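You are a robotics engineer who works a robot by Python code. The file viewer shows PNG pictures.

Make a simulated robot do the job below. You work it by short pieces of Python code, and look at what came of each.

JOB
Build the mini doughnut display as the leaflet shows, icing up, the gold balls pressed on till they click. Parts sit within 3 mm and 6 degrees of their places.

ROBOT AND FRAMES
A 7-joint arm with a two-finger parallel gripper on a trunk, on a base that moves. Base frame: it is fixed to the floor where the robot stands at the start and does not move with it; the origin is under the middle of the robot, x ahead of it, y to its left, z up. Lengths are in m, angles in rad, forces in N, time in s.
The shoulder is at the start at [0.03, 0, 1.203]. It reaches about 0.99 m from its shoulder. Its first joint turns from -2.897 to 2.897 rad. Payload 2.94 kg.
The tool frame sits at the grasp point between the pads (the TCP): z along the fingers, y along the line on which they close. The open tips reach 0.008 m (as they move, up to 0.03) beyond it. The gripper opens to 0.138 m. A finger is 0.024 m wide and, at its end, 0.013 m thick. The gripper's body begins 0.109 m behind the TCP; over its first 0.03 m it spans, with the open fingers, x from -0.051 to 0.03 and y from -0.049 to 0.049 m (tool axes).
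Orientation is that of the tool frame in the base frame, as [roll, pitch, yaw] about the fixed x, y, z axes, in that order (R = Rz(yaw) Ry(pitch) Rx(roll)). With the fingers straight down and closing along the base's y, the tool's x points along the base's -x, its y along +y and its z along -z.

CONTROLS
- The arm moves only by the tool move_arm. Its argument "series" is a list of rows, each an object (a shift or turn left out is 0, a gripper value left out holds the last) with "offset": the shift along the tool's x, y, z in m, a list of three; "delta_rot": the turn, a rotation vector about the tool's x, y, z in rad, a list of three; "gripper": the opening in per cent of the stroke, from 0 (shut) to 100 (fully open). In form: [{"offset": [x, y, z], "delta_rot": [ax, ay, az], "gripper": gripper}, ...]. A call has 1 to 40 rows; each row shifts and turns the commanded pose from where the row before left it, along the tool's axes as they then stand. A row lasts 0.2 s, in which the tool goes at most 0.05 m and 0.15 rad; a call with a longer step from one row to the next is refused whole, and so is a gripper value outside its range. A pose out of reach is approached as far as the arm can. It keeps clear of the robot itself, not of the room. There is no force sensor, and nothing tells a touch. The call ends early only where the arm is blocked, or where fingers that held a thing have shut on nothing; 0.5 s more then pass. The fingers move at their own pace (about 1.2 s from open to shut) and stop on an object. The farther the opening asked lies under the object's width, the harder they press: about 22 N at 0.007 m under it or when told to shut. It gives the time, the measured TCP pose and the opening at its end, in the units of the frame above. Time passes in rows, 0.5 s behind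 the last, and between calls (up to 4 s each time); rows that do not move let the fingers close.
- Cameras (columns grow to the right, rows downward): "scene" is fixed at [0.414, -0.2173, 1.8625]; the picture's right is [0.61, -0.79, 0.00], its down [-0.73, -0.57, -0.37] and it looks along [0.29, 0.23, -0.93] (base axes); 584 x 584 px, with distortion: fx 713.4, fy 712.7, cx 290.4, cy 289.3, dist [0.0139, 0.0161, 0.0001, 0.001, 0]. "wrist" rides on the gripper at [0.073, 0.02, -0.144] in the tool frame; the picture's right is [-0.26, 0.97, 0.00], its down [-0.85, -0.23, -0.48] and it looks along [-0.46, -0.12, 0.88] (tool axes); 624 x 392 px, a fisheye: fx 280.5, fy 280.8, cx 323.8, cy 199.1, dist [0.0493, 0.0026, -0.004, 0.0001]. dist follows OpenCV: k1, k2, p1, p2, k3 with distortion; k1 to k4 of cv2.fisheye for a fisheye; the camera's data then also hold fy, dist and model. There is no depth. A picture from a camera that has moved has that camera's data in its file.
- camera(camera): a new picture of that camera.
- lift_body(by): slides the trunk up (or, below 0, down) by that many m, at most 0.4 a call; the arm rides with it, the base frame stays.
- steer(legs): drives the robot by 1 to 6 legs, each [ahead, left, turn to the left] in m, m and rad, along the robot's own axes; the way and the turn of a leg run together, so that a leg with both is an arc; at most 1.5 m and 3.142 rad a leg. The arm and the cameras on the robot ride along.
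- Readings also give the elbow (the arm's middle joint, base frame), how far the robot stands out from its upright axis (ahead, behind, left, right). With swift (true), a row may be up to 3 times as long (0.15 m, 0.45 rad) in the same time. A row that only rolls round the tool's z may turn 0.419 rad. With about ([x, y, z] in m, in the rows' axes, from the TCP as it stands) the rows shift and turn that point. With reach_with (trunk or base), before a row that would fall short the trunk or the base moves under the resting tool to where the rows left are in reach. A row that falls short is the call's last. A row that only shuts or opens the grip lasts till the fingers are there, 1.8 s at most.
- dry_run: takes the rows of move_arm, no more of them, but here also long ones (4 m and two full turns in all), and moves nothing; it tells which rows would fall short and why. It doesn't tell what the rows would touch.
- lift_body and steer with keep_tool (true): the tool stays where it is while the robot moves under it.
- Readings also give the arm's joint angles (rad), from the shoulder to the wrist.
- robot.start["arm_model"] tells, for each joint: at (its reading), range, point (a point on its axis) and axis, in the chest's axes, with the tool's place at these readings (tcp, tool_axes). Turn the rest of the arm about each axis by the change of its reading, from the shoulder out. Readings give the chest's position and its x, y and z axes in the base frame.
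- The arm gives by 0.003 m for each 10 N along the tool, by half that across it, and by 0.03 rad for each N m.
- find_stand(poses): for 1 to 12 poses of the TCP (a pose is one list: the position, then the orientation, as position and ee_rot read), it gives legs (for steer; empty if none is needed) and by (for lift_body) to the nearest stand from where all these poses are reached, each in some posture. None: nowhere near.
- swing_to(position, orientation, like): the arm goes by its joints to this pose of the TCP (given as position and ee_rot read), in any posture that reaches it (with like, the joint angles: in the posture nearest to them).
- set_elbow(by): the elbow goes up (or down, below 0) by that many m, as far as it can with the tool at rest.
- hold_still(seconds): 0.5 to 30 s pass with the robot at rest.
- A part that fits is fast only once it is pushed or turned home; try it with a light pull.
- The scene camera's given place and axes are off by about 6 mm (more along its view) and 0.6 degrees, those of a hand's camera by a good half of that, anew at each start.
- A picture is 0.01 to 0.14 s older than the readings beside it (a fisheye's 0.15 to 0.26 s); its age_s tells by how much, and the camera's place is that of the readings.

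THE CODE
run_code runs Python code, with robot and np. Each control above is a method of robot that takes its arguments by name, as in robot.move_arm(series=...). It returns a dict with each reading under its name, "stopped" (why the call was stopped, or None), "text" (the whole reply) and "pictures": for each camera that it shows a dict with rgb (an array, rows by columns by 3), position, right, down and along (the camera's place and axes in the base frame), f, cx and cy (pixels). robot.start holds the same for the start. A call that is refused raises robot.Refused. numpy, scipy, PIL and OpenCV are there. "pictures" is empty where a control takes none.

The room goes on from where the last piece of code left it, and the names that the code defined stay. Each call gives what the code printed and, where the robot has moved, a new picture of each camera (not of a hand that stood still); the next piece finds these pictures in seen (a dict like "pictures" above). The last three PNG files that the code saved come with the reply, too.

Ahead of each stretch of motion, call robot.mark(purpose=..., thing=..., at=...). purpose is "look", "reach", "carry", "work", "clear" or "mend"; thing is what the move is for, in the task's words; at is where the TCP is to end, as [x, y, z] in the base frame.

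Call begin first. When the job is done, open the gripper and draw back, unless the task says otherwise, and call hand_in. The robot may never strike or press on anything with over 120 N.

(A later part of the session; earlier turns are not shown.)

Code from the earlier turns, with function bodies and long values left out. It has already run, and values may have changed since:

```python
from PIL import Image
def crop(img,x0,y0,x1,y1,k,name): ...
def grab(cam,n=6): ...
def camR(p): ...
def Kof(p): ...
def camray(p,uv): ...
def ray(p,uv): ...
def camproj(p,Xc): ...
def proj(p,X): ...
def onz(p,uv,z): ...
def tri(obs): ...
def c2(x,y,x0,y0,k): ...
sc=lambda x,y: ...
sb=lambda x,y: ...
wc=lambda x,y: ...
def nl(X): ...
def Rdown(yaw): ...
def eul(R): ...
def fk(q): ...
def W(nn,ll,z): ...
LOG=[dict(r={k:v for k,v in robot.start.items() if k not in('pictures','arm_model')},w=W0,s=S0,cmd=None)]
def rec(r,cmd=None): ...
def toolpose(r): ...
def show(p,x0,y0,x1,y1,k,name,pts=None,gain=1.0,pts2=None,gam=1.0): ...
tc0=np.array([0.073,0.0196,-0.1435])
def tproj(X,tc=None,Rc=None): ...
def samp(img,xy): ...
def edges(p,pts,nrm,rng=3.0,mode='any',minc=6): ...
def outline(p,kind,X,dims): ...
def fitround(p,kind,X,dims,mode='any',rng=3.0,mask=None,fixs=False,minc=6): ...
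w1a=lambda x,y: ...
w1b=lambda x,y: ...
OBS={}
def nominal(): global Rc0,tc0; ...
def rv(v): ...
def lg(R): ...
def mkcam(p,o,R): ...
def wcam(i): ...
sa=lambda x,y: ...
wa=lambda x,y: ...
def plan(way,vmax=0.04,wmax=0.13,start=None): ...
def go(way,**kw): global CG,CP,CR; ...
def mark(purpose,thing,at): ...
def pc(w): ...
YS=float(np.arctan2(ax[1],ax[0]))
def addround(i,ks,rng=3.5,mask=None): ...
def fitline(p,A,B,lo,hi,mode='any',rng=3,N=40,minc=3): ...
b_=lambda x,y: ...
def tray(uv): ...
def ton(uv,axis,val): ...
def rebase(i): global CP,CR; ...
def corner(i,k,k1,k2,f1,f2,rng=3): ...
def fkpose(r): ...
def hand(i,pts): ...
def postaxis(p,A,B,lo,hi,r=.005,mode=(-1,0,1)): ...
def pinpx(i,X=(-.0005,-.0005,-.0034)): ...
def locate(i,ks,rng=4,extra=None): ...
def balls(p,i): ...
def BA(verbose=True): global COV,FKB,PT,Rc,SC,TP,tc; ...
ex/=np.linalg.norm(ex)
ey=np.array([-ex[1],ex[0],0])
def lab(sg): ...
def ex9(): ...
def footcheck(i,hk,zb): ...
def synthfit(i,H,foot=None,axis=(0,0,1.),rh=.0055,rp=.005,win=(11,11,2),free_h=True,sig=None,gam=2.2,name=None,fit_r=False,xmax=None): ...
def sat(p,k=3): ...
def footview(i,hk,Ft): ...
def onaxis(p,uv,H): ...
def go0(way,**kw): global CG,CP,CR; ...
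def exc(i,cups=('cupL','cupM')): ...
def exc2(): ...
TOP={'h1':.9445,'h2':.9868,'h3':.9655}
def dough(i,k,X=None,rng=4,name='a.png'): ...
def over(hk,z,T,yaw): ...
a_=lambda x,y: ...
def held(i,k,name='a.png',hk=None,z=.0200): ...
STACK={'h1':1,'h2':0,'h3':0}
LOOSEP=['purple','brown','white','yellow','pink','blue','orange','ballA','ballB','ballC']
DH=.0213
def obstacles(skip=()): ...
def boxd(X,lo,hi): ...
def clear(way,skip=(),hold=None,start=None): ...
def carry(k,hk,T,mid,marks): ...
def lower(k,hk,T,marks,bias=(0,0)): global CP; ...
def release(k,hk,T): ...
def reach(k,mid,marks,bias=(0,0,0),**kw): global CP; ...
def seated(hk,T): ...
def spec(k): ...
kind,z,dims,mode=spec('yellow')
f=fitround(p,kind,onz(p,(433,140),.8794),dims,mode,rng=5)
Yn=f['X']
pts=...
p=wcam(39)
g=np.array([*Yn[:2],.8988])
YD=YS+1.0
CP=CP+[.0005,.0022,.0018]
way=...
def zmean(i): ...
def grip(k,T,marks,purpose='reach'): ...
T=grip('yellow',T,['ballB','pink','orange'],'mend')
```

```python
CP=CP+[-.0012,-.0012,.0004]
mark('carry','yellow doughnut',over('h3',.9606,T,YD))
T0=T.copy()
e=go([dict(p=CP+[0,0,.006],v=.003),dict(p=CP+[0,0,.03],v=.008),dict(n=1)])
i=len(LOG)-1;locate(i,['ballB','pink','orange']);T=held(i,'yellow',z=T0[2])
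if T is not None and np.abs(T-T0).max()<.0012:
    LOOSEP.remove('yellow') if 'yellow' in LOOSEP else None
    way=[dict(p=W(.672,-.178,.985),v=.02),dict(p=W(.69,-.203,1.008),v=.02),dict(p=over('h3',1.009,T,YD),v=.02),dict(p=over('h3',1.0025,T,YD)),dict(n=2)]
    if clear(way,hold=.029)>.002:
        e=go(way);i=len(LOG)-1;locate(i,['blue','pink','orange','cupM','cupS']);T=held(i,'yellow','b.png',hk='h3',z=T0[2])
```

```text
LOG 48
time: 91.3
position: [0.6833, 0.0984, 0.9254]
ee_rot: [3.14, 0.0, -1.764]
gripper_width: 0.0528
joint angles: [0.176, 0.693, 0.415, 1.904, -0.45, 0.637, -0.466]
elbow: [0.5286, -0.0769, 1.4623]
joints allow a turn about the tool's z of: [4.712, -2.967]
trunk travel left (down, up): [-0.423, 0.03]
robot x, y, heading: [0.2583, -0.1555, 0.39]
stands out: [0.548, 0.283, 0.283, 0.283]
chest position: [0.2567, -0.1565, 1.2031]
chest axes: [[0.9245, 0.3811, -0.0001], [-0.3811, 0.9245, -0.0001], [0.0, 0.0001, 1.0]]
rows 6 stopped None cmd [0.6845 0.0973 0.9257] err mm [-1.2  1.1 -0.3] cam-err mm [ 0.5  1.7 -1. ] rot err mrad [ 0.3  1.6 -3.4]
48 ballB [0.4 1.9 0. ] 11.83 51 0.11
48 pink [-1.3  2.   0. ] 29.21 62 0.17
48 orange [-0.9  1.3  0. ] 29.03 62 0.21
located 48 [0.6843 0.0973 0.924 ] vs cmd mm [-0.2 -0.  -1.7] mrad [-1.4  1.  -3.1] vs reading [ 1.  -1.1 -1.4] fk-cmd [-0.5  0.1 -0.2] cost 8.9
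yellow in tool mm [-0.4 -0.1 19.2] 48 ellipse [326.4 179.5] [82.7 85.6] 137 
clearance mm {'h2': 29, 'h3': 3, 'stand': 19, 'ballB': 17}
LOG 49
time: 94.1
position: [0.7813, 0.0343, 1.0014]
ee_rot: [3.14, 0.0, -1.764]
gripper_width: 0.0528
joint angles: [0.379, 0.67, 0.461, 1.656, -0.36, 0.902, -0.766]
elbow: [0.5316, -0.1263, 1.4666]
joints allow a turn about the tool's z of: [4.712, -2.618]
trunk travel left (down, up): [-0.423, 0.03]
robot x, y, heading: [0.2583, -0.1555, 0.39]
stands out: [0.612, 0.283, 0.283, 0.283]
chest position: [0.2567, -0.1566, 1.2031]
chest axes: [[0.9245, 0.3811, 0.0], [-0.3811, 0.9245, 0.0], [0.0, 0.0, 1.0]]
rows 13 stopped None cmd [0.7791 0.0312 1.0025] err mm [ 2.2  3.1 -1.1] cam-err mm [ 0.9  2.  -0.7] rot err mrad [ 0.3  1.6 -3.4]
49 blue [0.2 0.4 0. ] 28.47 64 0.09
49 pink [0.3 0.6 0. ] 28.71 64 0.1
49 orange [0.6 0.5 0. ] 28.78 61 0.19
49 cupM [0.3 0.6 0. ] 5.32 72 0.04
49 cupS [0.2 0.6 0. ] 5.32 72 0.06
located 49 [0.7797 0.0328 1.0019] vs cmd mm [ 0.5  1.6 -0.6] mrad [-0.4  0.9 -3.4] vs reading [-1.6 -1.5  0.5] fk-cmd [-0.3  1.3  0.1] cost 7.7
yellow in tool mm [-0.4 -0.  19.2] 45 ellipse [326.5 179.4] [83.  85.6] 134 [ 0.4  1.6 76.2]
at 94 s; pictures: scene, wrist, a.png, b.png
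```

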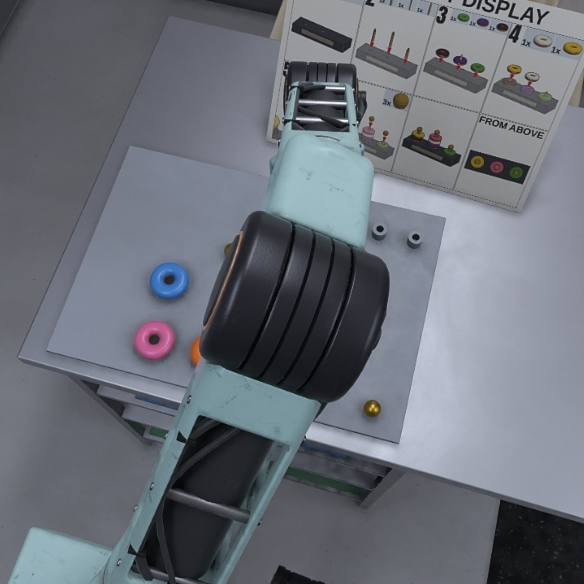

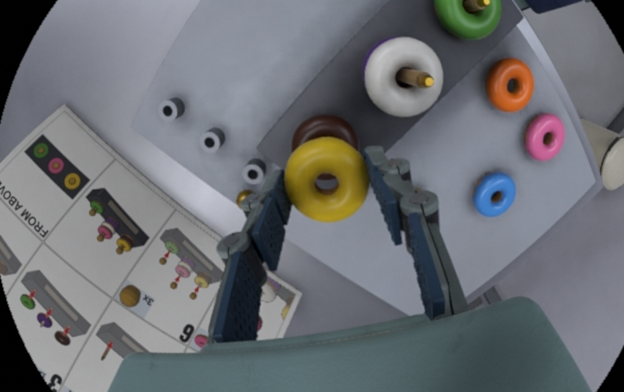

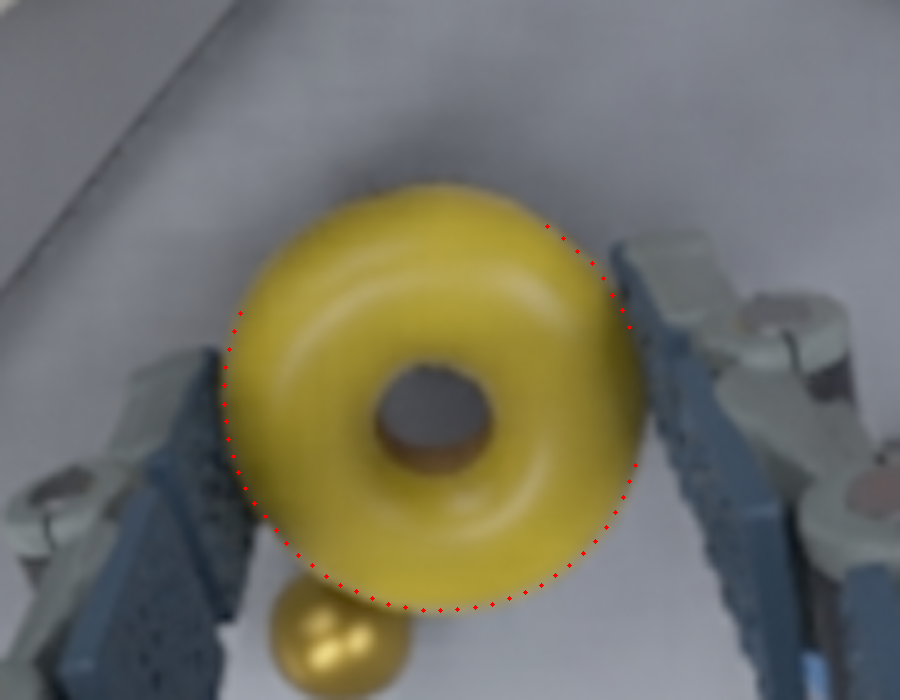

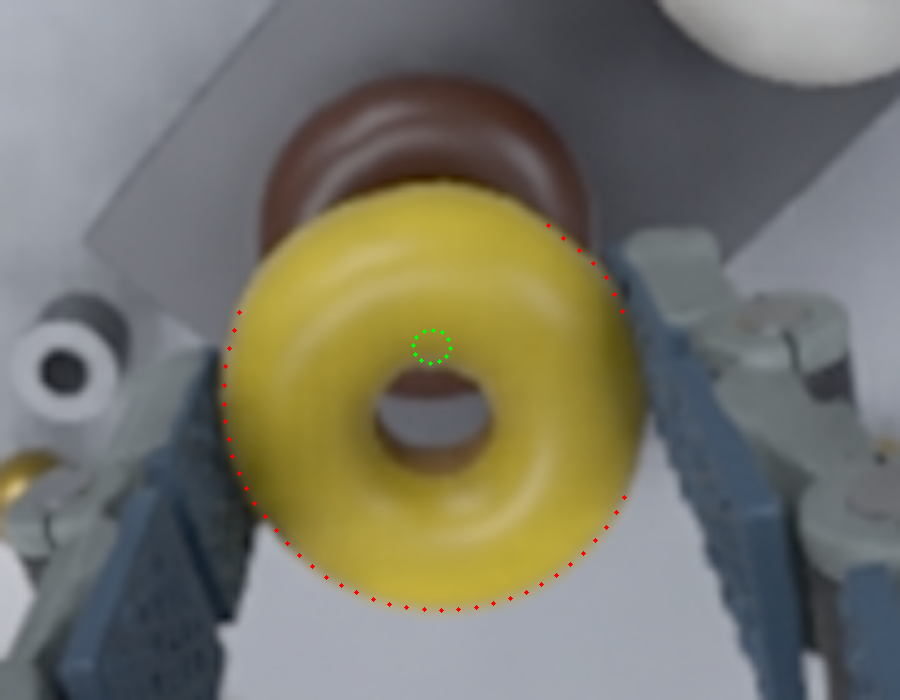

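```python
T0=T.copy()
T=lower('yellow','h3',T,['blue','pink','orange','cupM','cupS'],bias=(.0003,0));print(seated('h3',T0))
def ring(p,k,hk,level,mask=None,rng=4):
    kind,_,dims,mode=spec(k);X=PT[hk]+[0,0,.0125+DH*level];f=fitround(p,kind,X,dims,mode,rng=rng,minc=2,mask=mask)
    print(k,'off mm',((f['X']-X)*1e3).round(1)[:2],'r',round(f['r']*1e3,1),f['n']);return f
f1=ring(wcam(49),'white','h2',1);ring(wcam(45),'white','h2',1);f=ring(wcam(50),'white','h2',1)
show(wcam(50),340,10,480,140,7,'b.png',f['E'],gam=.7)
```

```text
LOG 50
time: 95.3
position: [0.7794, 0.0318, 0.9597]
ee_rot: [3.14, 0.0, -1.764]
gripper_width: 0.0533
joint angles: [0.36, 0.737, 0.428, 1.677, -0.393, 0.813, -0.745]
elbow: [0.5474, -0.1219, 1.4495]
joints allow a turn about the tool's z of: [4.712, -2.618]
trunk travel left (down, up): [-0.423, 0.03]
robot x, y, heading: [0.2583, -0.1555, 0.39]
stands out: [0.61, 0.283, 0.283, 0.283]
chest position: [0.2566, -0.1566, 1.2031]
chest axes: [[0.9245, 0.3811, 0.0001], [-0.3811, 0.9245, 0.0], [-0.0001, 0.0, 1.0]]
rows 6 stopped None cmd [0.7792 0.0313 0.9596] err mm [0.2 0.5 0.1] cam-err mm [-1.3 -0.4  0.4] rot err mrad [ 0.3  1.6 -3.4]
50 blue [-0.7  1.1  0. ] 28.54 62 0.1
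50 pink [-1.3  1.4  0. ] 28.6 57 0.07
50 orange [-0.4  0.8  0. ] 29.01 50 0.2
50 cupM [0.4 0.6 0. ] 5.4 72 0.04
50 cupS [0.1 0.7 0. ] 5.35 72 0.07
located 50 [0.7787 0.0306 0.9594] vs cmd mm [-0.5 -0.7 -0.3] mrad [-0.3  1.  -3.3] vs reading [-0.7 -1.2 -0.3] fk-cmd [-0.4 -0.3  0.4] cost 8.0
yellow in tool mm [-0.7 -0.1 19.2] 38 ellipse [326.6 179.8] [84.2 86.6] 124 [-0.4 -0.4 33.6]
off mm [-0.5 -0.7 -0.6]
True
white off mm [1.3 0.7] r 29.1 72
white off mm [1.  0.9] r 29.1 72
white off mm [1.1 0.8] r 29.2 70
at 95 s; pictures: scene, wrist, a.png, b.png
```

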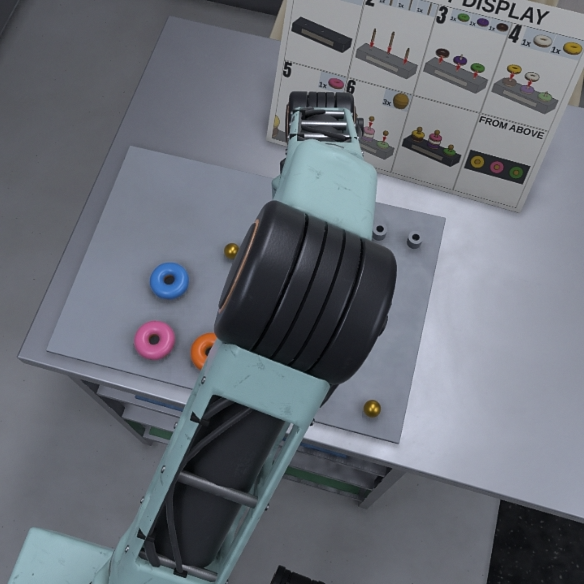

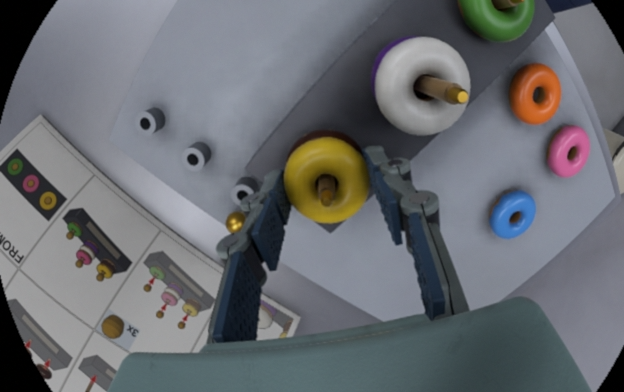

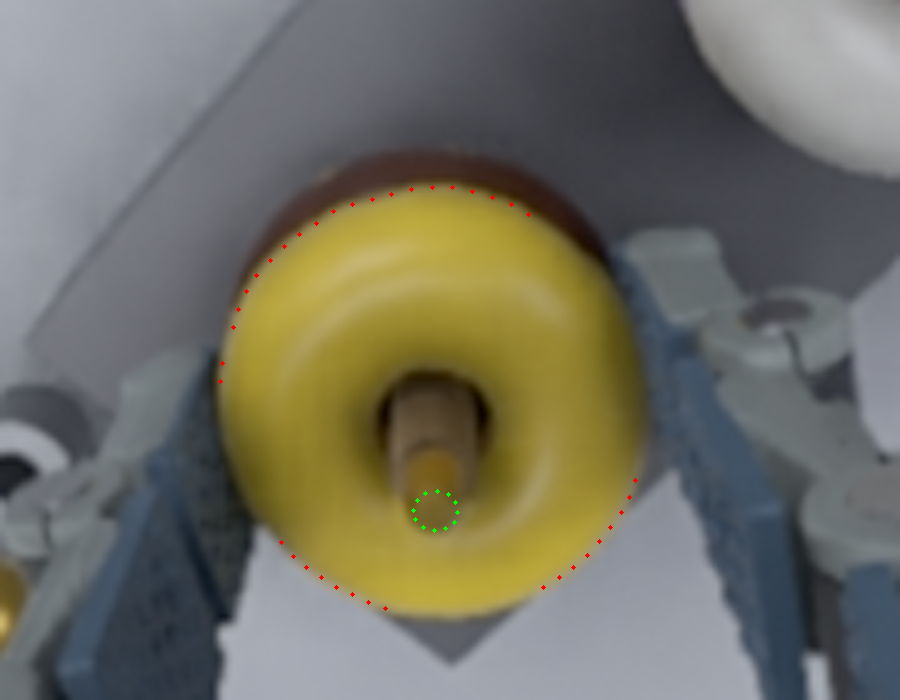

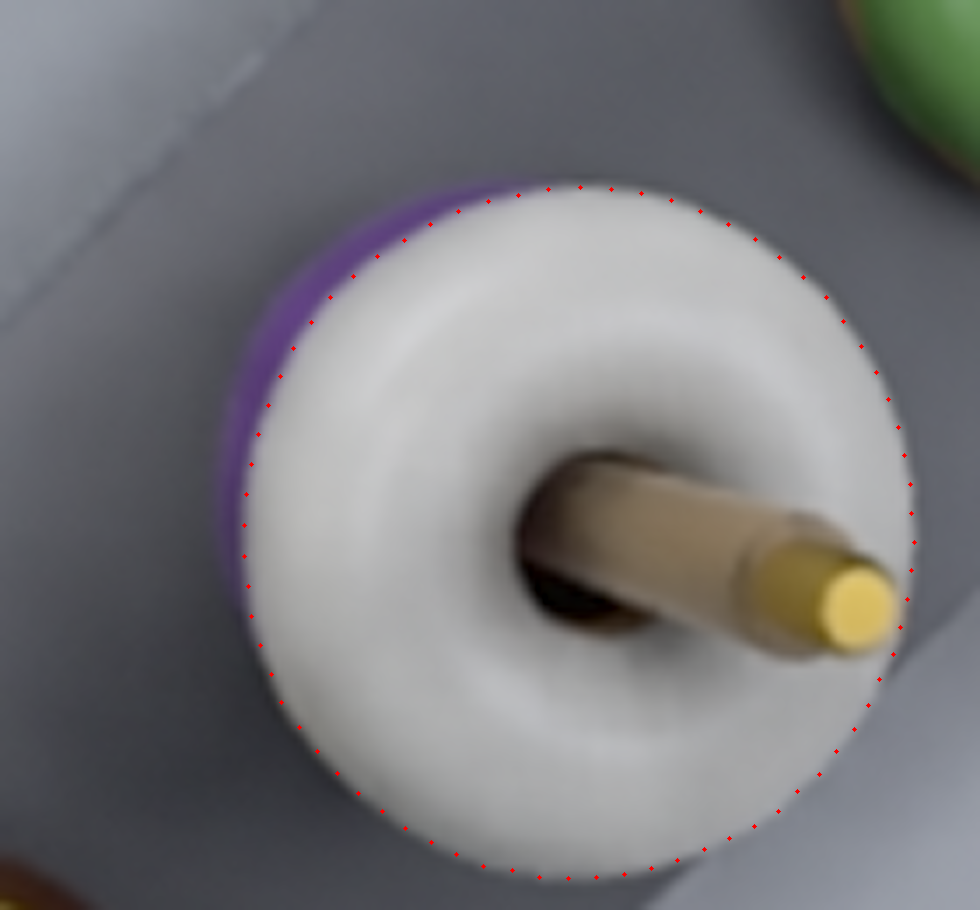

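```python
release('yellow','h3',T0)
def reach(k,mid,marks,bias=(0,0,0),**kw):
    global CP
    CP=CP+bias
    g=np.array([*PT[k][:2],.8995])
    way=mid+[dict(p=g+[0,0,.045]),dict(p=g+[0,0,.008],v=.02),dict(p=g),dict(n=2)]
    if clear(way)<.004: return None
    mark('reach',k+' doughnut',g)
    e=go(way,**kw);i=len(LOG)-1;locate(i,marks);return dough(i,k)
T=reach('pink',[dict(p=W(.69,-.2,1.012),v=.045),dict(p=W(.57,-.1,.975),v=.045)],['ballB','blue','orange'],bias=(.0005,-.0003,.0003))
```

```text
rows 4 stopped None t 97.0 err mm [-0.5 -1.3 -1.6] width 0.0741
clearance mm {'h2': 26, 'h3': 12, 'pink': 8, 'blue': 23, 'orange': 26}
LOG 51
time: 99.5
position: [0.5438, 0.1361, 0.8997]
ee_rot: [3.14, 0.0, -1.766]
gripper_width: 0.0741
joint angles: [-0.122, 0.606, 0.356, 2.204, -0.517, 0.41, -0.087]
elbow: [0.4804, -0.0204, 1.4833]
joints allow a turn about the tool's z of: [4.538, -3.491]
trunk travel left (down, up): [-0.423, 0.03]
robot x, y, heading: [0.2583, -0.1555, 0.39]
stands out: [0.431, 0.283, 0.283, 0.283]
chest position: [0.2566, -0.1566, 1.2029]
chest axes: [[0.9245, 0.3811, 0.0001], [-0.3811, 0.9245, 0.0], [-0.0001, 0.0, 1.0]]
rows 12 stopped None cmd [0.5437 0.1341 0.8995] err mm [0.1 2.  0.2] cam-err mm [-1.7  1.9  1.3] rot err mrad [ 0.3  1.6 -5.4]
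51 ballB [1.6 0.8 0. ] 11.67 56 0.1
51 blue [0.6 1.  0. ] 28.56 31 0.12
51 orange [0.1 0.6 0. ] 28.67 59 0.19
located 51 [0.5424 0.1353 0.8995] vs cmd mm [-1.3  1.1 -0. ] mrad [ 0.3  1.9 -4.2] vs reading [-1.4 -0.8 -0.2] fk-cmd [-2.   1.3  0.6] cost 6.4
pink [0.5436 0.1341 0.8794] in tool mm [ 0.9 -1.5 20. ] r 28.7 62
at 100 s; pictures: scene, wrist, a.png
```

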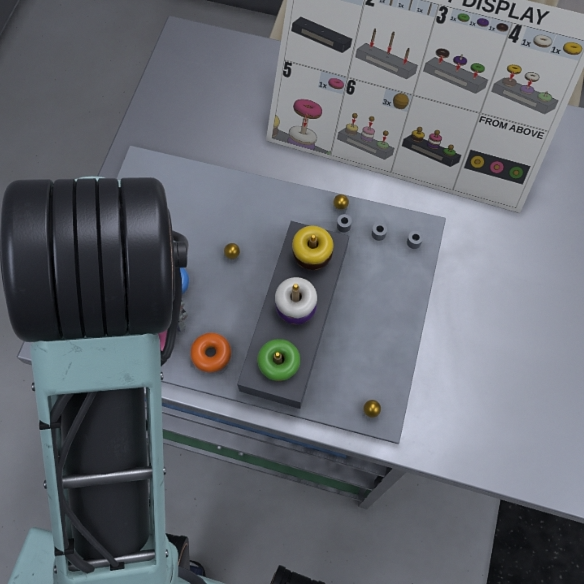

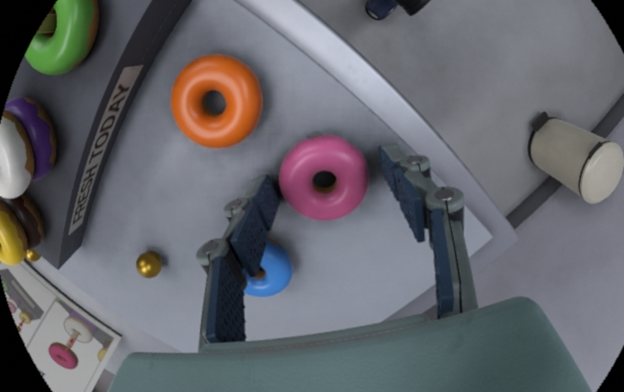

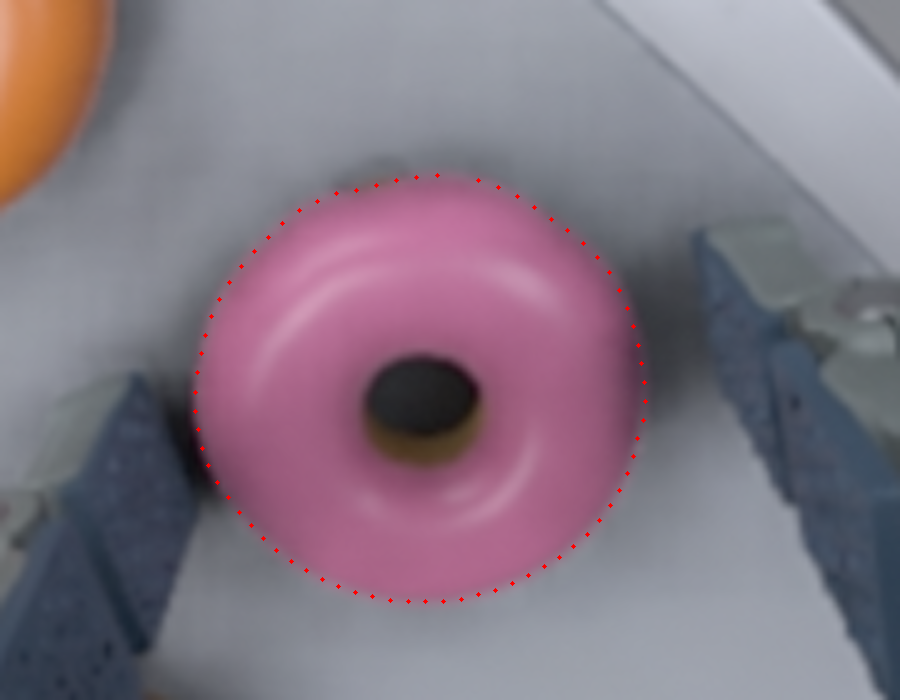

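```python
def grip(k,T,marks,purpose='reach'):
    i=len(LOG)-1;d=TP[i][1]@np.array([T[0]+.0003,T[1],0]);g=CP+[d[0],d[1],np.clip(.8995-zmean(i),-.003,.002)]
    mark(purpose,k+' doughnut',g)
    go([dict(p=g,g=pc(.066)),dict(g=pc(.053)),dict(n=1)]);i+=1;locate(i,marks);print('z',zmean(i));return held(i,k,z=TP[i][0][2]-.8794)
T=grip('pink',T,['ballB','orange'])
if T is not None and .050<LOG[-1]['r']['gripper_width']<.058:
    T0=T.copy();LOOSEP.remove('pink')
    way=[dict(p=CP+[0,0,.006]),dict(p=CP+[0,0,.018]),dict(p=CP+[0,0,.038]),dict(p=W(.585,-.115,.99),v=.028),dict(p=W(.63,-.185,1.028),v=.03),dict(p=W(.642,-.24,1.032),v=.03),dict(p=over('h2',1.031,T,YD),v=.02),dict(p=over('h2',1.024,T,YD)),dict(n=2)]
    if clear(way,hold=.029)>.002:
        mark('carry','pink doughnut',over('h2',.982,T,YD))
        e=go(way);i=len(LOG)-1;locate(i,['ballB','blue','orange','cupM','cupS']);T=held(i,'pink','b.png',hk='h2',z=T0[2])
```

```text
LOG 52
time: 100.4
position: [0.5448, 0.1332, 0.9008]
ee_rot: [3.14, 0.0, -1.764]
gripper_width: 0.0537
joint angles: [-0.117, 0.604, 0.354, 2.206, -0.518, 0.41, -0.093]
elbow: [0.4808, -0.0219, 1.4801]
joints allow a turn about the tool's z of: [4.538, -3.491]
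trunk travel left (down, up): [-0.423, 0.03]
robot x, y, heading: [0.2583, -0.1555, 0.39]
stands out: [0.431, 0.283, 0.283, 0.283]
chest position: [0.2567, -0.1566, 1.2029]
chest axes: [[0.9245, 0.3811, 0.0], [-0.3811, 0.9245, 0.0], [0.0, 0.0, 1.0]]
rows 3 stopped None cmd [0.5449 0.1326 0.8991] err mm [-0.1  0.6  1.7] cam-err mm [-2.8  1.7  0.8] rot err mrad [ 0.3  1.6 -3.4]
52 ballB [1.7 0.1 0. ] 11.64 55 0.1
52 orange [ 0.4 -0.2  0. ] 28.76 61 0.24
located 52 [0.5432 0.1336 0.8996] vs cmd mm [-1.7  1.   0.5] mrad [-0.2  1.7 -3. ] vs reading [-1.6  0.4 -1.2] fk-cmd [-1.3  0.2  1.3] cost 6.5
z 0.9000605045239054
pink in tool mm [-0.5 -0.3 20.2] 55 ellipse [326.2 179. ] [83.6 86.3] 108 
clearance mm {'h2': 3, 'blue': 27, 'orange': 24}
LOG 53
time: 103.9
position: [0.7008, -0.0025, 1.023]
ee_rot: [-3.137, -0.002, -1.764]
gripper_width: 0.0537
joint angles: [0.485, 0.44, 0.513, 1.976, -0.304, 0.798, -0.787]
elbow: [0.4669, -0.1418, 1.5172]
joints allow a turn about the tool's z of: [4.887, -2.793]
trunk travel left (down, up): [-0.423, 0.03]
robot x, y, heading: [0.2583, -0.1555, 0.39]
stands out: [0.524, 0.283, 0.283, 0.283]
chest position: [0.2578, -0.1561, 1.2025]
chest axes: [[0.9245, 0.3811, 0.0001], [-0.3811, 0.9245, 0.0001], [0.0, -0.0001, 1.0]]
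rows 17 stopped None cmd [ 0.6999 -0.0005  1.024 ] err mm [ 0.9 -2.  -1. ] cam-err mm [-0.5 -1.1 -0.7] rot err mrad [-2.8 -4.1 -3.4]
53 ballB [ 1.8 -0.2  0. ] 11.6 66 0.09
53 blue [ 2.5 -0.5  0. ] 29.22 29 0.06
53 orange [ 1.5 -0.5  0. ] 28.53 71 0.15
53 cupM [ 3.3 -0.7  0. ] 5.13 72 0.04
53 cupS [ 3.  -0.4  0. ] 5.18 72 0.07
located 53 [ 0.699  -0.0017  1.0221] vs cmd mm [-0.9 -1.3 -1.9] mrad [-3.2 -2.1 -3. ] vs reading [-1.8  0.8 -0.9] fk-cmd [ 0.7 -2.1 -0.7] cost 11.5
pink in tool mm [-0.5 -0.3 20.2] 51 ellipse [326.1 179. ] [83.2 86.1] 107 [-0.8 -1.3 95.3]
at 104 s; pictures: scene, wrist, a.png, b.png
```

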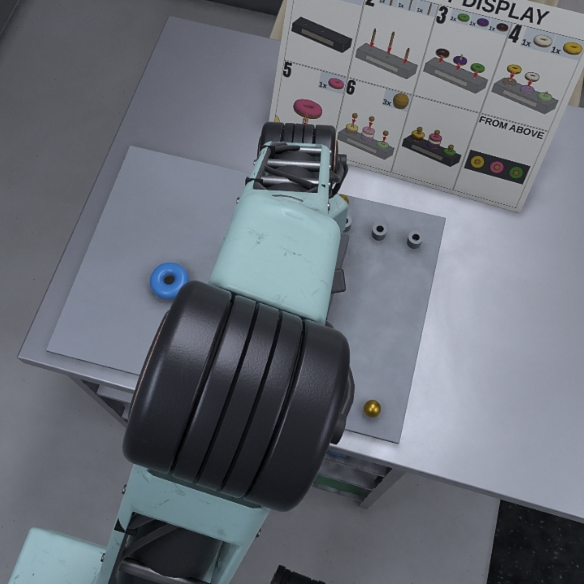

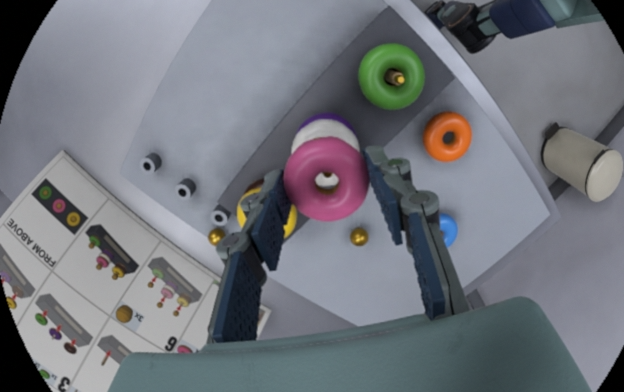

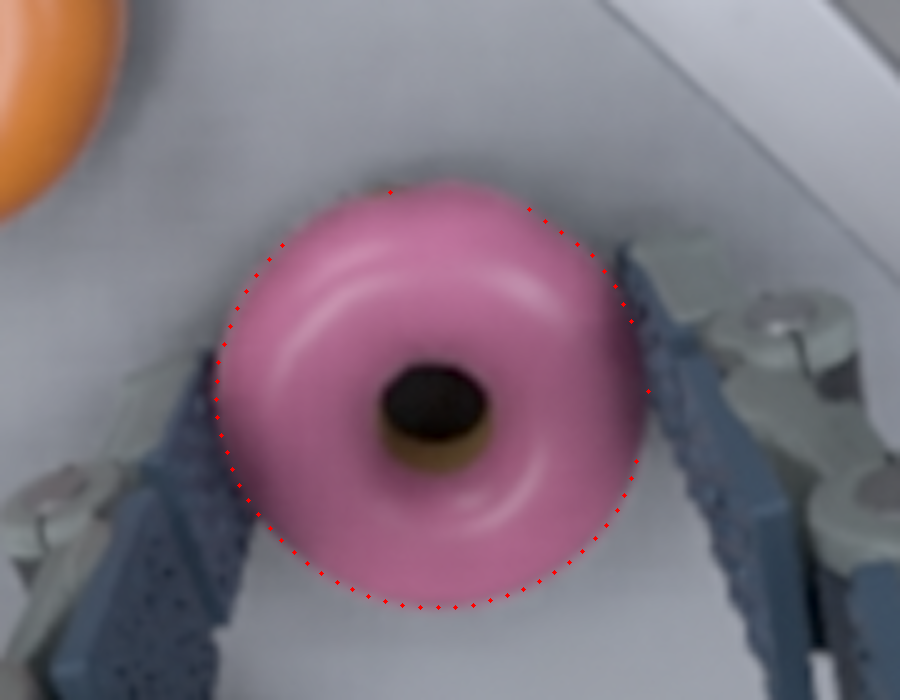

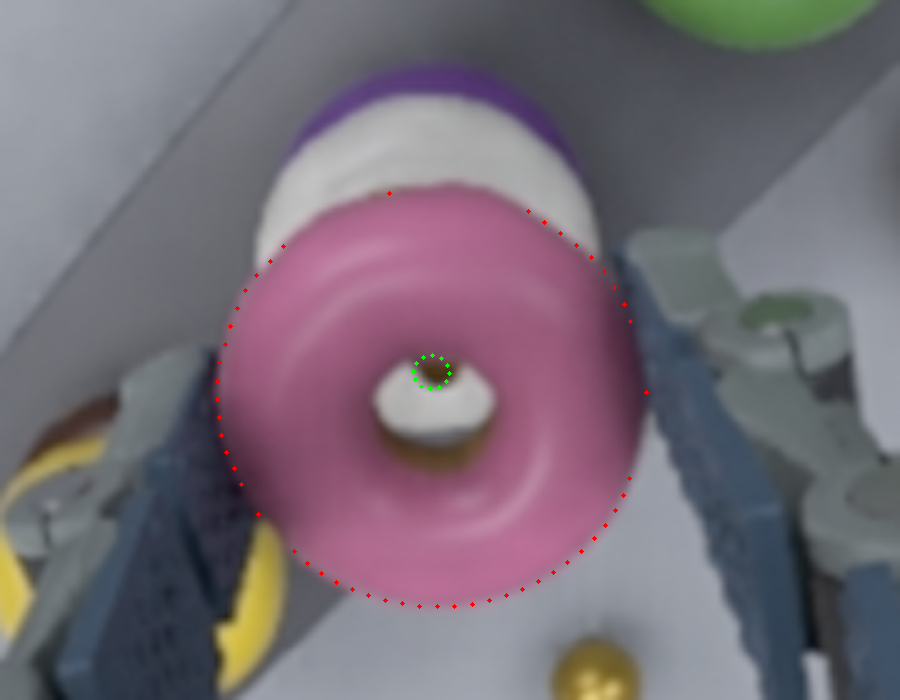

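```python
T0=T.copy()
T=lower('pink','h2',T,['ballB','blue','orange','cupM','cupS'],bias=(.0009,.0004));print(seated('h2',T0))
f=ring(wcam(54),'green','h1',0)
```

```text
LOG 54
time: 105.2
position: [0.7, -0.0009, 0.9828]
ee_rot: [-3.137, -0.002, -1.762]
gripper_width: 0.0537
joint angles: [0.442, 0.518, 0.469, 1.995, -0.36, 0.707, -0.737]
elbow: [0.4902, -0.1392, 1.5006]
joints allow a turn about the tool's z of: [4.887, -2.793]
trunk travel left (down, up): [-0.423, 0.03]
robot x, y, heading: [0.2583, -0.1555, 0.39]
stands out: [0.525, 0.283, 0.283, 0.283]
chest position: [0.2579, -0.1559, 1.2025]
chest axes: [[0.9245, 0.3811, -0.0001], [-0.3811, 0.9245, 0.0], [0.0001, 0.0001, 1.0]]
rows 6 stopped None cmd [ 0.6998 -0.0005  0.982 ] err mm [ 0.2 -0.4  0.8] cam-err mm [-0.2  0.5  1.3] rot err mrad [-2.8 -4.1 -1.4]
54 ballB [0.6 0.2 0. ] 11.58 60 0.11
54 blue [ 0.7 -0.2  0. ] 28.52 33 0.06
54 orange [ 0.9 -0.3  0. ] 28.56 67 0.17
54 cupM [1.5 0.4 0. ] 5.18 72 0.04
54 cupS [1.3 0.6 0. ] 5.16 72 0.03
located 54 [ 0.6998 -0.0007  0.9829] vs cmd mm [-0.  -0.2  1. ] mrad [-3.1 -2.5 -2.6] vs reading [-0.2  0.2  0.1] fk-cmd [1.3 0.2 1.5] cost 4.1
pink in tool mm [-0.5 -0.4 20.2] 55 ellipse [326.1 179.1] [83.4 85.9] 110 [ 0.1 -0.3 56.2]
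off mm [ 0.  -0.3  0.7]
True
green off mm [ 0.7 -0.3] r 28.7 63
at 105 s; pictures: scene, wrist, a.png
```

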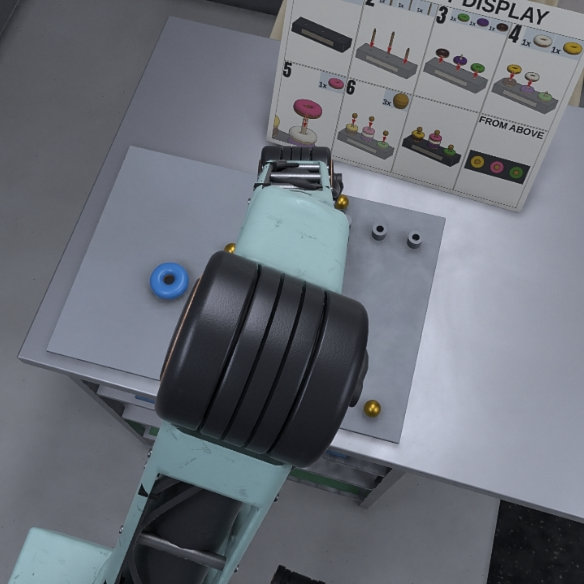

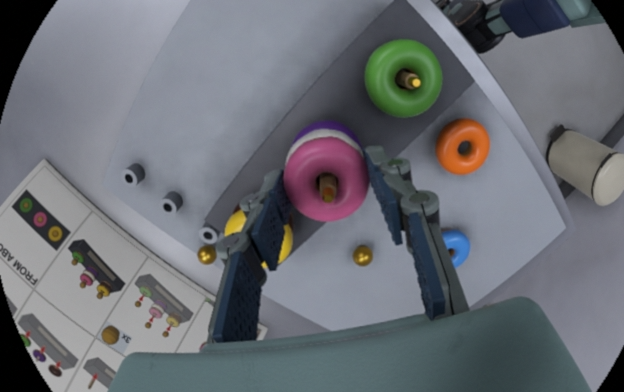

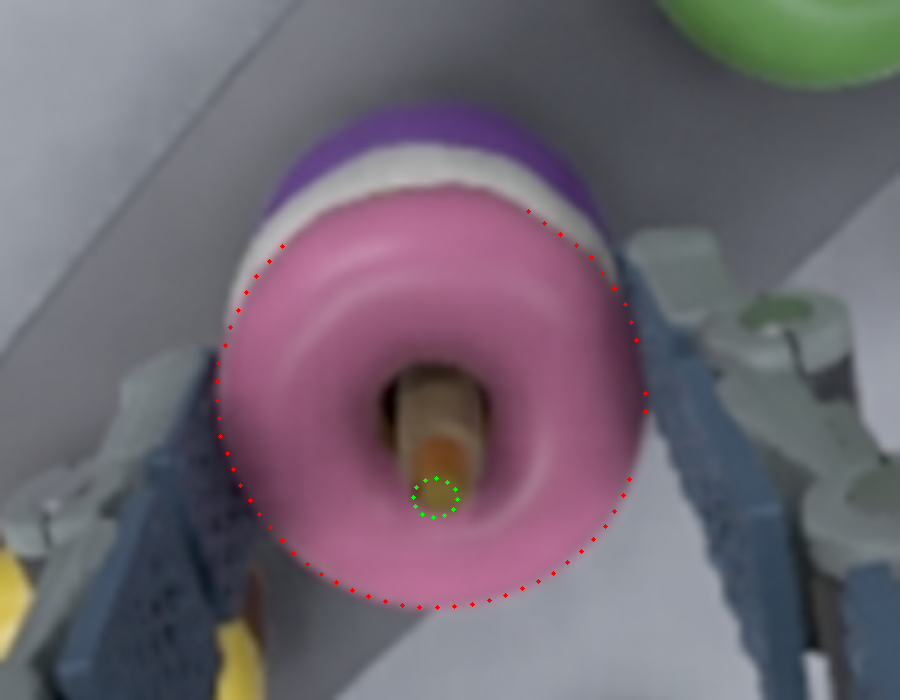

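```python
def pinfit(i,hk,rng=3,X=None):
    p=wcam(i);X=np.array([*PT[hk][:2],TOP[hk]]) if X is None else X;return fitround(p,'circle',X,[.0024],'bright',rng=rng,minc=3)
for hk,ims in(('h1',(33,34,41,42,53,54)),('h2',(37,45,49,50,10,12))):
    ob=[]
    for i in ims:
        f=pinfit(i,hk)
        if f is not None: print(hk,i,((f['X']-PT[hk])*1e3).round(1),round(f['r']*1e3,2),f['n'])
tiles=[]
for i,k in((51,'ballB'),(35,'ballB'),(31,'ballB'),(47,'ballC'),(47,'ballB'),(21,'ballB')):
    p=wcam(i);q=proj(p,PT[k])[0];x,y=int(q[0]),int(q[1]);x=min(x,603)
    show(p,x-20,y-20,x+20,y+20,10,'a.png',outline(p,'sphere',PT[k],[.012])[0][::3],gam=.6);tiles.append(np.array(Image.open('a.png')))
    print(i,'view angle',np.degrees(np.arccos(-ray(p,q)[2])).round())
Image.fromarray(np.vstack([np.hstack(tiles[:3]),np.hstack(tiles[3:])])).save('a.png')
p=wcam(51);pts=[PT['h2']+ex*a+ey*.045+[0,0,z] for a in np.linspace(-.13,.13,14) for z in(0,-.036,-.04)]
show(p,0,0,200,280,5,'b.png',proj(p,np.array(pts)),gam=.6)
```

```text
h1 33 [ 0.1  0.7 38. ] 2.63 72
h1 34 [-0.1  1.1 38. ] 2.54 72
h1 41 [-0.3  0.9 38. ] 2.56 72
h1 42 [-0.3  0.8 38. ] 2.57 72
h1 53 [-0.4  0.9 38. ] 2.53 72
h1 54 [-0.1  0.8 38. ] 2.58 72
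h2 37 [-0.6  0.8 80.3] 2.62 72
h2 45 [-1.1  0.3 80.3] 2.35 72
h2 49 [-0.7  0.2 80.3] 2.32 68
h2 50 [-1.   0.3 80.3] 2.39 60
h2 10 [-0.2  0.  80.3] 2.43 72
h2 12 [-0.1  0.4 80.3] 2.41 72
51 view angle 53.0
35 view angle 57.0
31 view angle 47.0
47 view angle 55.0
47 view angle 38.0
21 view angle 61.0
at 105 s; pictures: a.png, b.png
```

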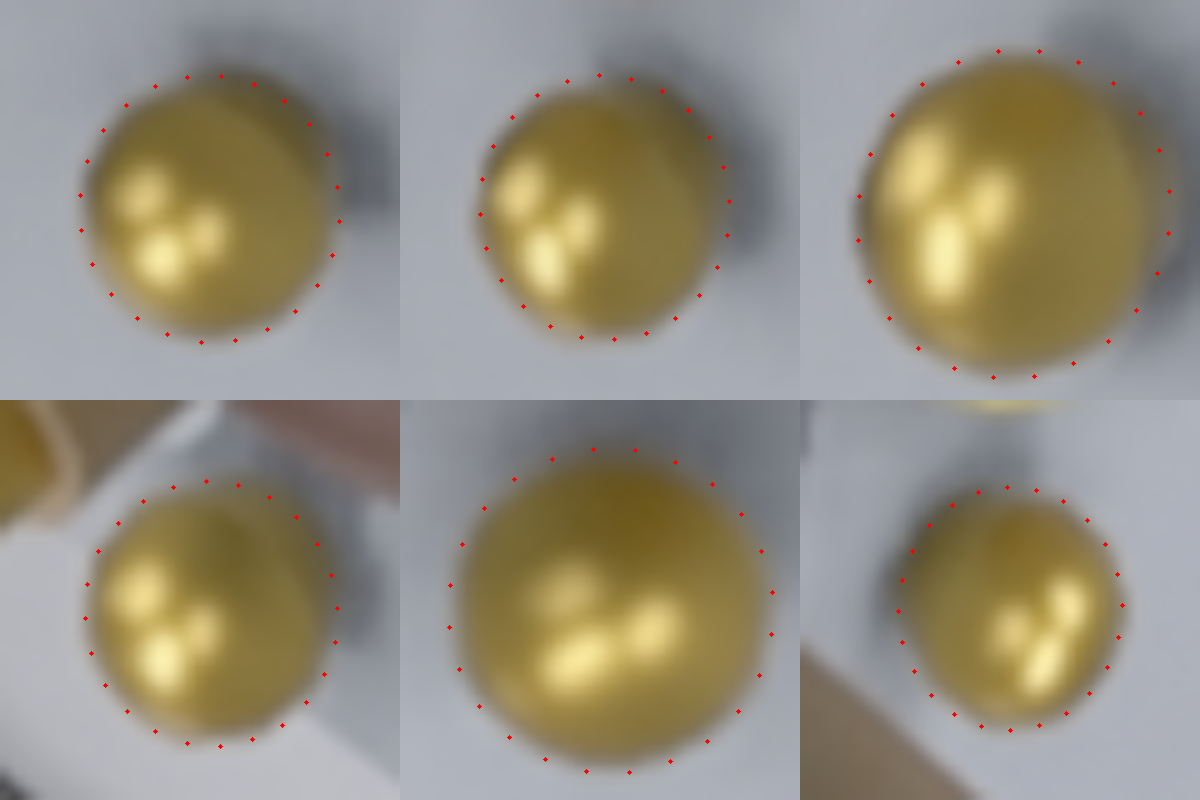

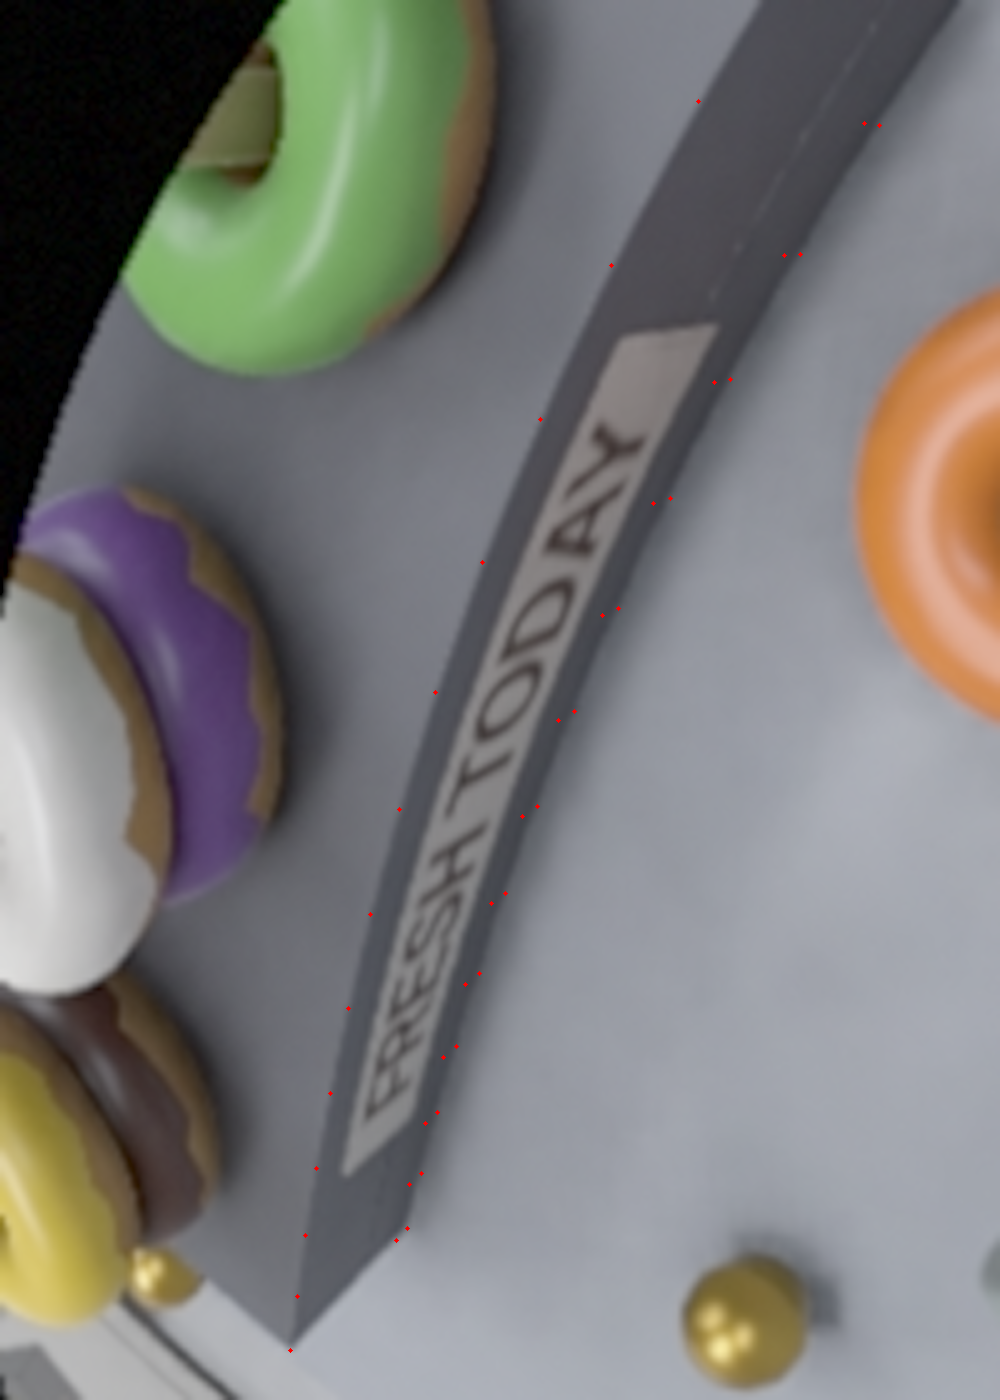

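```python
p0=CP+[0,.0002,-.0025];STACK['h2']=3
r=go0([dict(p=p0)])
mark('clear','pink doughnut',[*p0[:2],1.024])
r=go0([dict(g=pc(.072)),dict(p=[*p0[:2],1.024],v=.025)])
YB=YS+.4;ZG=.9015
def ball(i,k,X=None,name='a.png',rng=4,hk=None,mask=None):
    p=wcam(i);t,R=TP[i]
    f=fitround(p,'sphere',PT[k] if X is None else X,[.012],[-.5,-.3,.9],rng=rng,minc=2,mask=mask)
    if f is None or f['n']<20: print(k,'NOT FOUND');return None
    T=R.T@(f['X']-t);print(k,f['X'],'in tool mm',(T*1e3).round(2),'uv',f['uv'].round(2),'r',round(f['r']*1e3,2),f['n'])
    show(p,280,120,380,220,9,name,f['E'],pts2=None if hk is None else outline(p,'circle',np.array([*PT[hk][:2],TOP[hk]]),[.0024])[0][::6],gam=.7);return T
def reachball(k,mid,marks,bias=(0,0,0)):
    global CP
    CP=CP+bias;g=np.array([*PT[k][:2],ZG+.001])
    way=mid+[dict(p=g+[0,0,.045]),dict(p=g+[0,0,.008],v=.02),dict(p=g),dict(n=2)]
    if clear(way)<.004: return None
    print(robot.dry_run(series=plan(way)[0])['text'])
    mark('reach','gold ball',g)
    e=go(way);i=len(LOG)-1;locate(i,marks);return ball(i,k)
T=reachball('ballC',[dict(p=W(.70,-.277,1.03),yaw=YS+.8,g=pc(.042),v=.035),dict(p=W(.80,-.287,1.012),yaw=YB,v=.035),dict(p=W(.838,-.29,.98))],['cupL','cupS','cupM'],bias=(.0005,.0003,0))
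```

```text
rows 1 stopped None t 105.7 err mm [ 1.3 -0.   1.4] width 0.0537
rows 3 stopped None t 107.0 err mm [-1.7  0.9  1.5] width 0.0715
clearance mm {'h2': 9, 'h3': 24, 'ballC': 9, 'cupL': 20}
every row is in reach
LOG 55
time: 109.9
position: [0.8875, 0.0584, 0.9049]
ee_rot: [-3.139, -0.001, -2.362]
gripper_width: 0.042
joint angles: [0.204, 1.073, 0.267, 1.129, -0.288, 0.972, -0.298]
elbow: [0.6104, -0.0754, 1.3446]
joints allow a turn about the tool's z of: [3.84, -2.967]
trunk travel left (down, up): [-0.423, 0.03]
robot x, y, heading: [0.2583, -0.1555, 0.39]
stands out: [0.718, 0.283, 0.283, 0.283]
chest position: [0.2578, -0.156, 1.2025]
chest axes: [[0.9245, 0.3811, 0.0], [-0.3811, 0.9245, 0.0], [0.0, 0.0, 1.0]]
rows 14 stopped None cmd [0.8897 0.0583 0.9025] err mm [-2.2  0.1  2.4] cam-err mm [-1.8  1.7  0.9] rot err mrad [-2.5 -1.1 -1.4]
55 cupL [ 0.4 -0.3  0. ] 5.6 72 0.08
55 cupS [ 0.5 -0.4  0. ] 5.58 72 0.05
55 cupM [ 0.8 -0.7  0. ] 5.52 72 0.05
located 55 [0.8877 0.0594 0.9036] vs cmd mm [-2.   1.1  1.1] mrad [-1.7 -1.5 -1.9] vs reading [ 0.2  1.  -1.3] fk-cmd [-1.4  1.1  1.9] cost 5.9
ballC [0.8896 0.0583 0.8774] in tool mm [-0.57 -2.   26.23] uv [323.66 177.91] r 11.58 71
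at 110 s; pictures: scene, wrist, a.png
```

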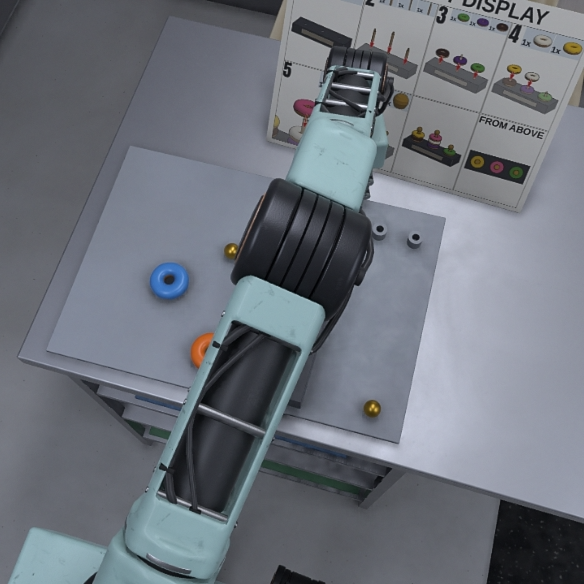

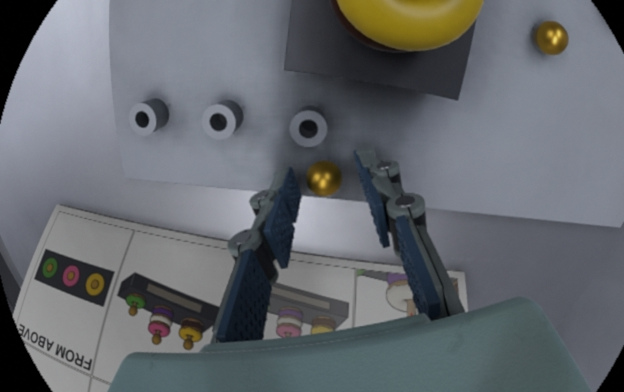

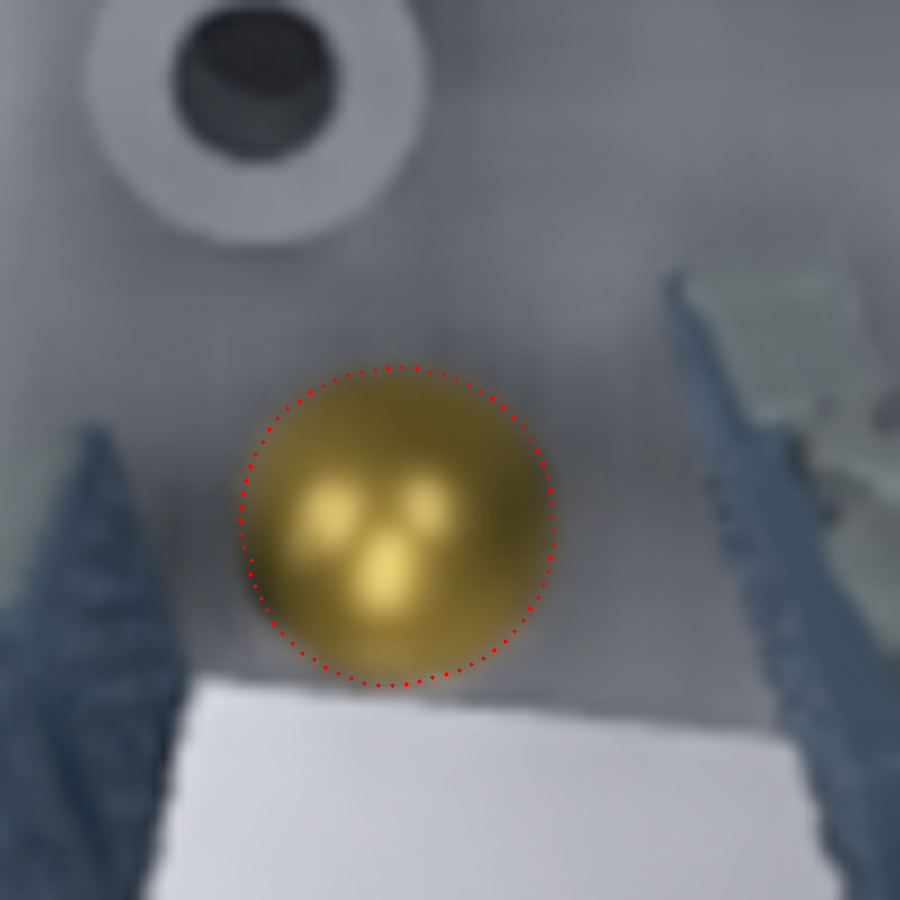

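```python
def gripball(k,T,marks):
    global CP
    i=len(LOG)-1;CP=np.array([*TP[i][0][:2],zmean(i)]);d=TP[i][1]@np.array([T[0]+.0002,T[1]+.0002,0]);g=np.array([CP[0]+d[0],CP[1]+d[1],ZG])
    mark('reach','gold ball',g)
    go([dict(p=g,g=pc(.031)),dict(),dict(g=0)]);i+=1;locate(i,marks);print('z',zmean(i));return ball(i,k)
T=gripball('ballC',T,['cupL','cupS','cupM','ballB'])
```

```text
LOG 56
time: 110.9
position: [0.8894, 0.0587, 0.9038]
ee_rot: [-3.139, -0.001, -2.362]
gripper_width: 0.0231
joint angles: [0.204, 1.08, 0.267, 1.117, -0.288, 0.977, -0.3]
elbow: [0.6104, -0.0743, 1.3431]
joints allow a turn about the tool's z of: [3.84, -2.967]
trunk travel left (down, up): [-0.423, 0.03]
robot x, y, heading: [0.2583, -0.1555, 0.39]
stands out: [0.72, 0.283, 0.283, 0.283]
chest position: [0.2578, -0.156, 1.2025]
chest axes: [[0.9245, 0.3811, 0.0], [-0.3811, 0.9245, 0.0], [0.0, 0.0, 1.0]]
rows 3 stopped None cmd [0.8893 0.0584 0.9015] err mm [0.1 0.3 2.3] cam-err mm [ 0.8  0.8 -0.1] rot err mrad [-2.5 -1.1 -1.4]
56 cupL [0.6 0.3 0. ] 5.62 72 0.08
56 cupS [ 0.8 -0.   0. ] 5.6 72 0.06
56 cupM [ 1.3 -0.5  0. ] 5.53 72 0.06
56 ballB [-0.8  1.3  0. ] 11.84 61 0.13
located 56 [0.8897 0.0586 0.9015] vs cmd mm [0.5 0.2 0. ] mrad [-2.3 -1.4 -2.2] vs reading [ 0.3 -0.1 -2.3] fk-cmd [1.1 0.8 2.1] cost 11.5
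z 0.9023708513851595
ballC [0.8897 0.0582 0.8774] in tool mm [ 0.23 -0.17 24.12] uv [326.05 177.49] r 11.58 60
at 111 s; pictures: scene, wrist, a.png
```

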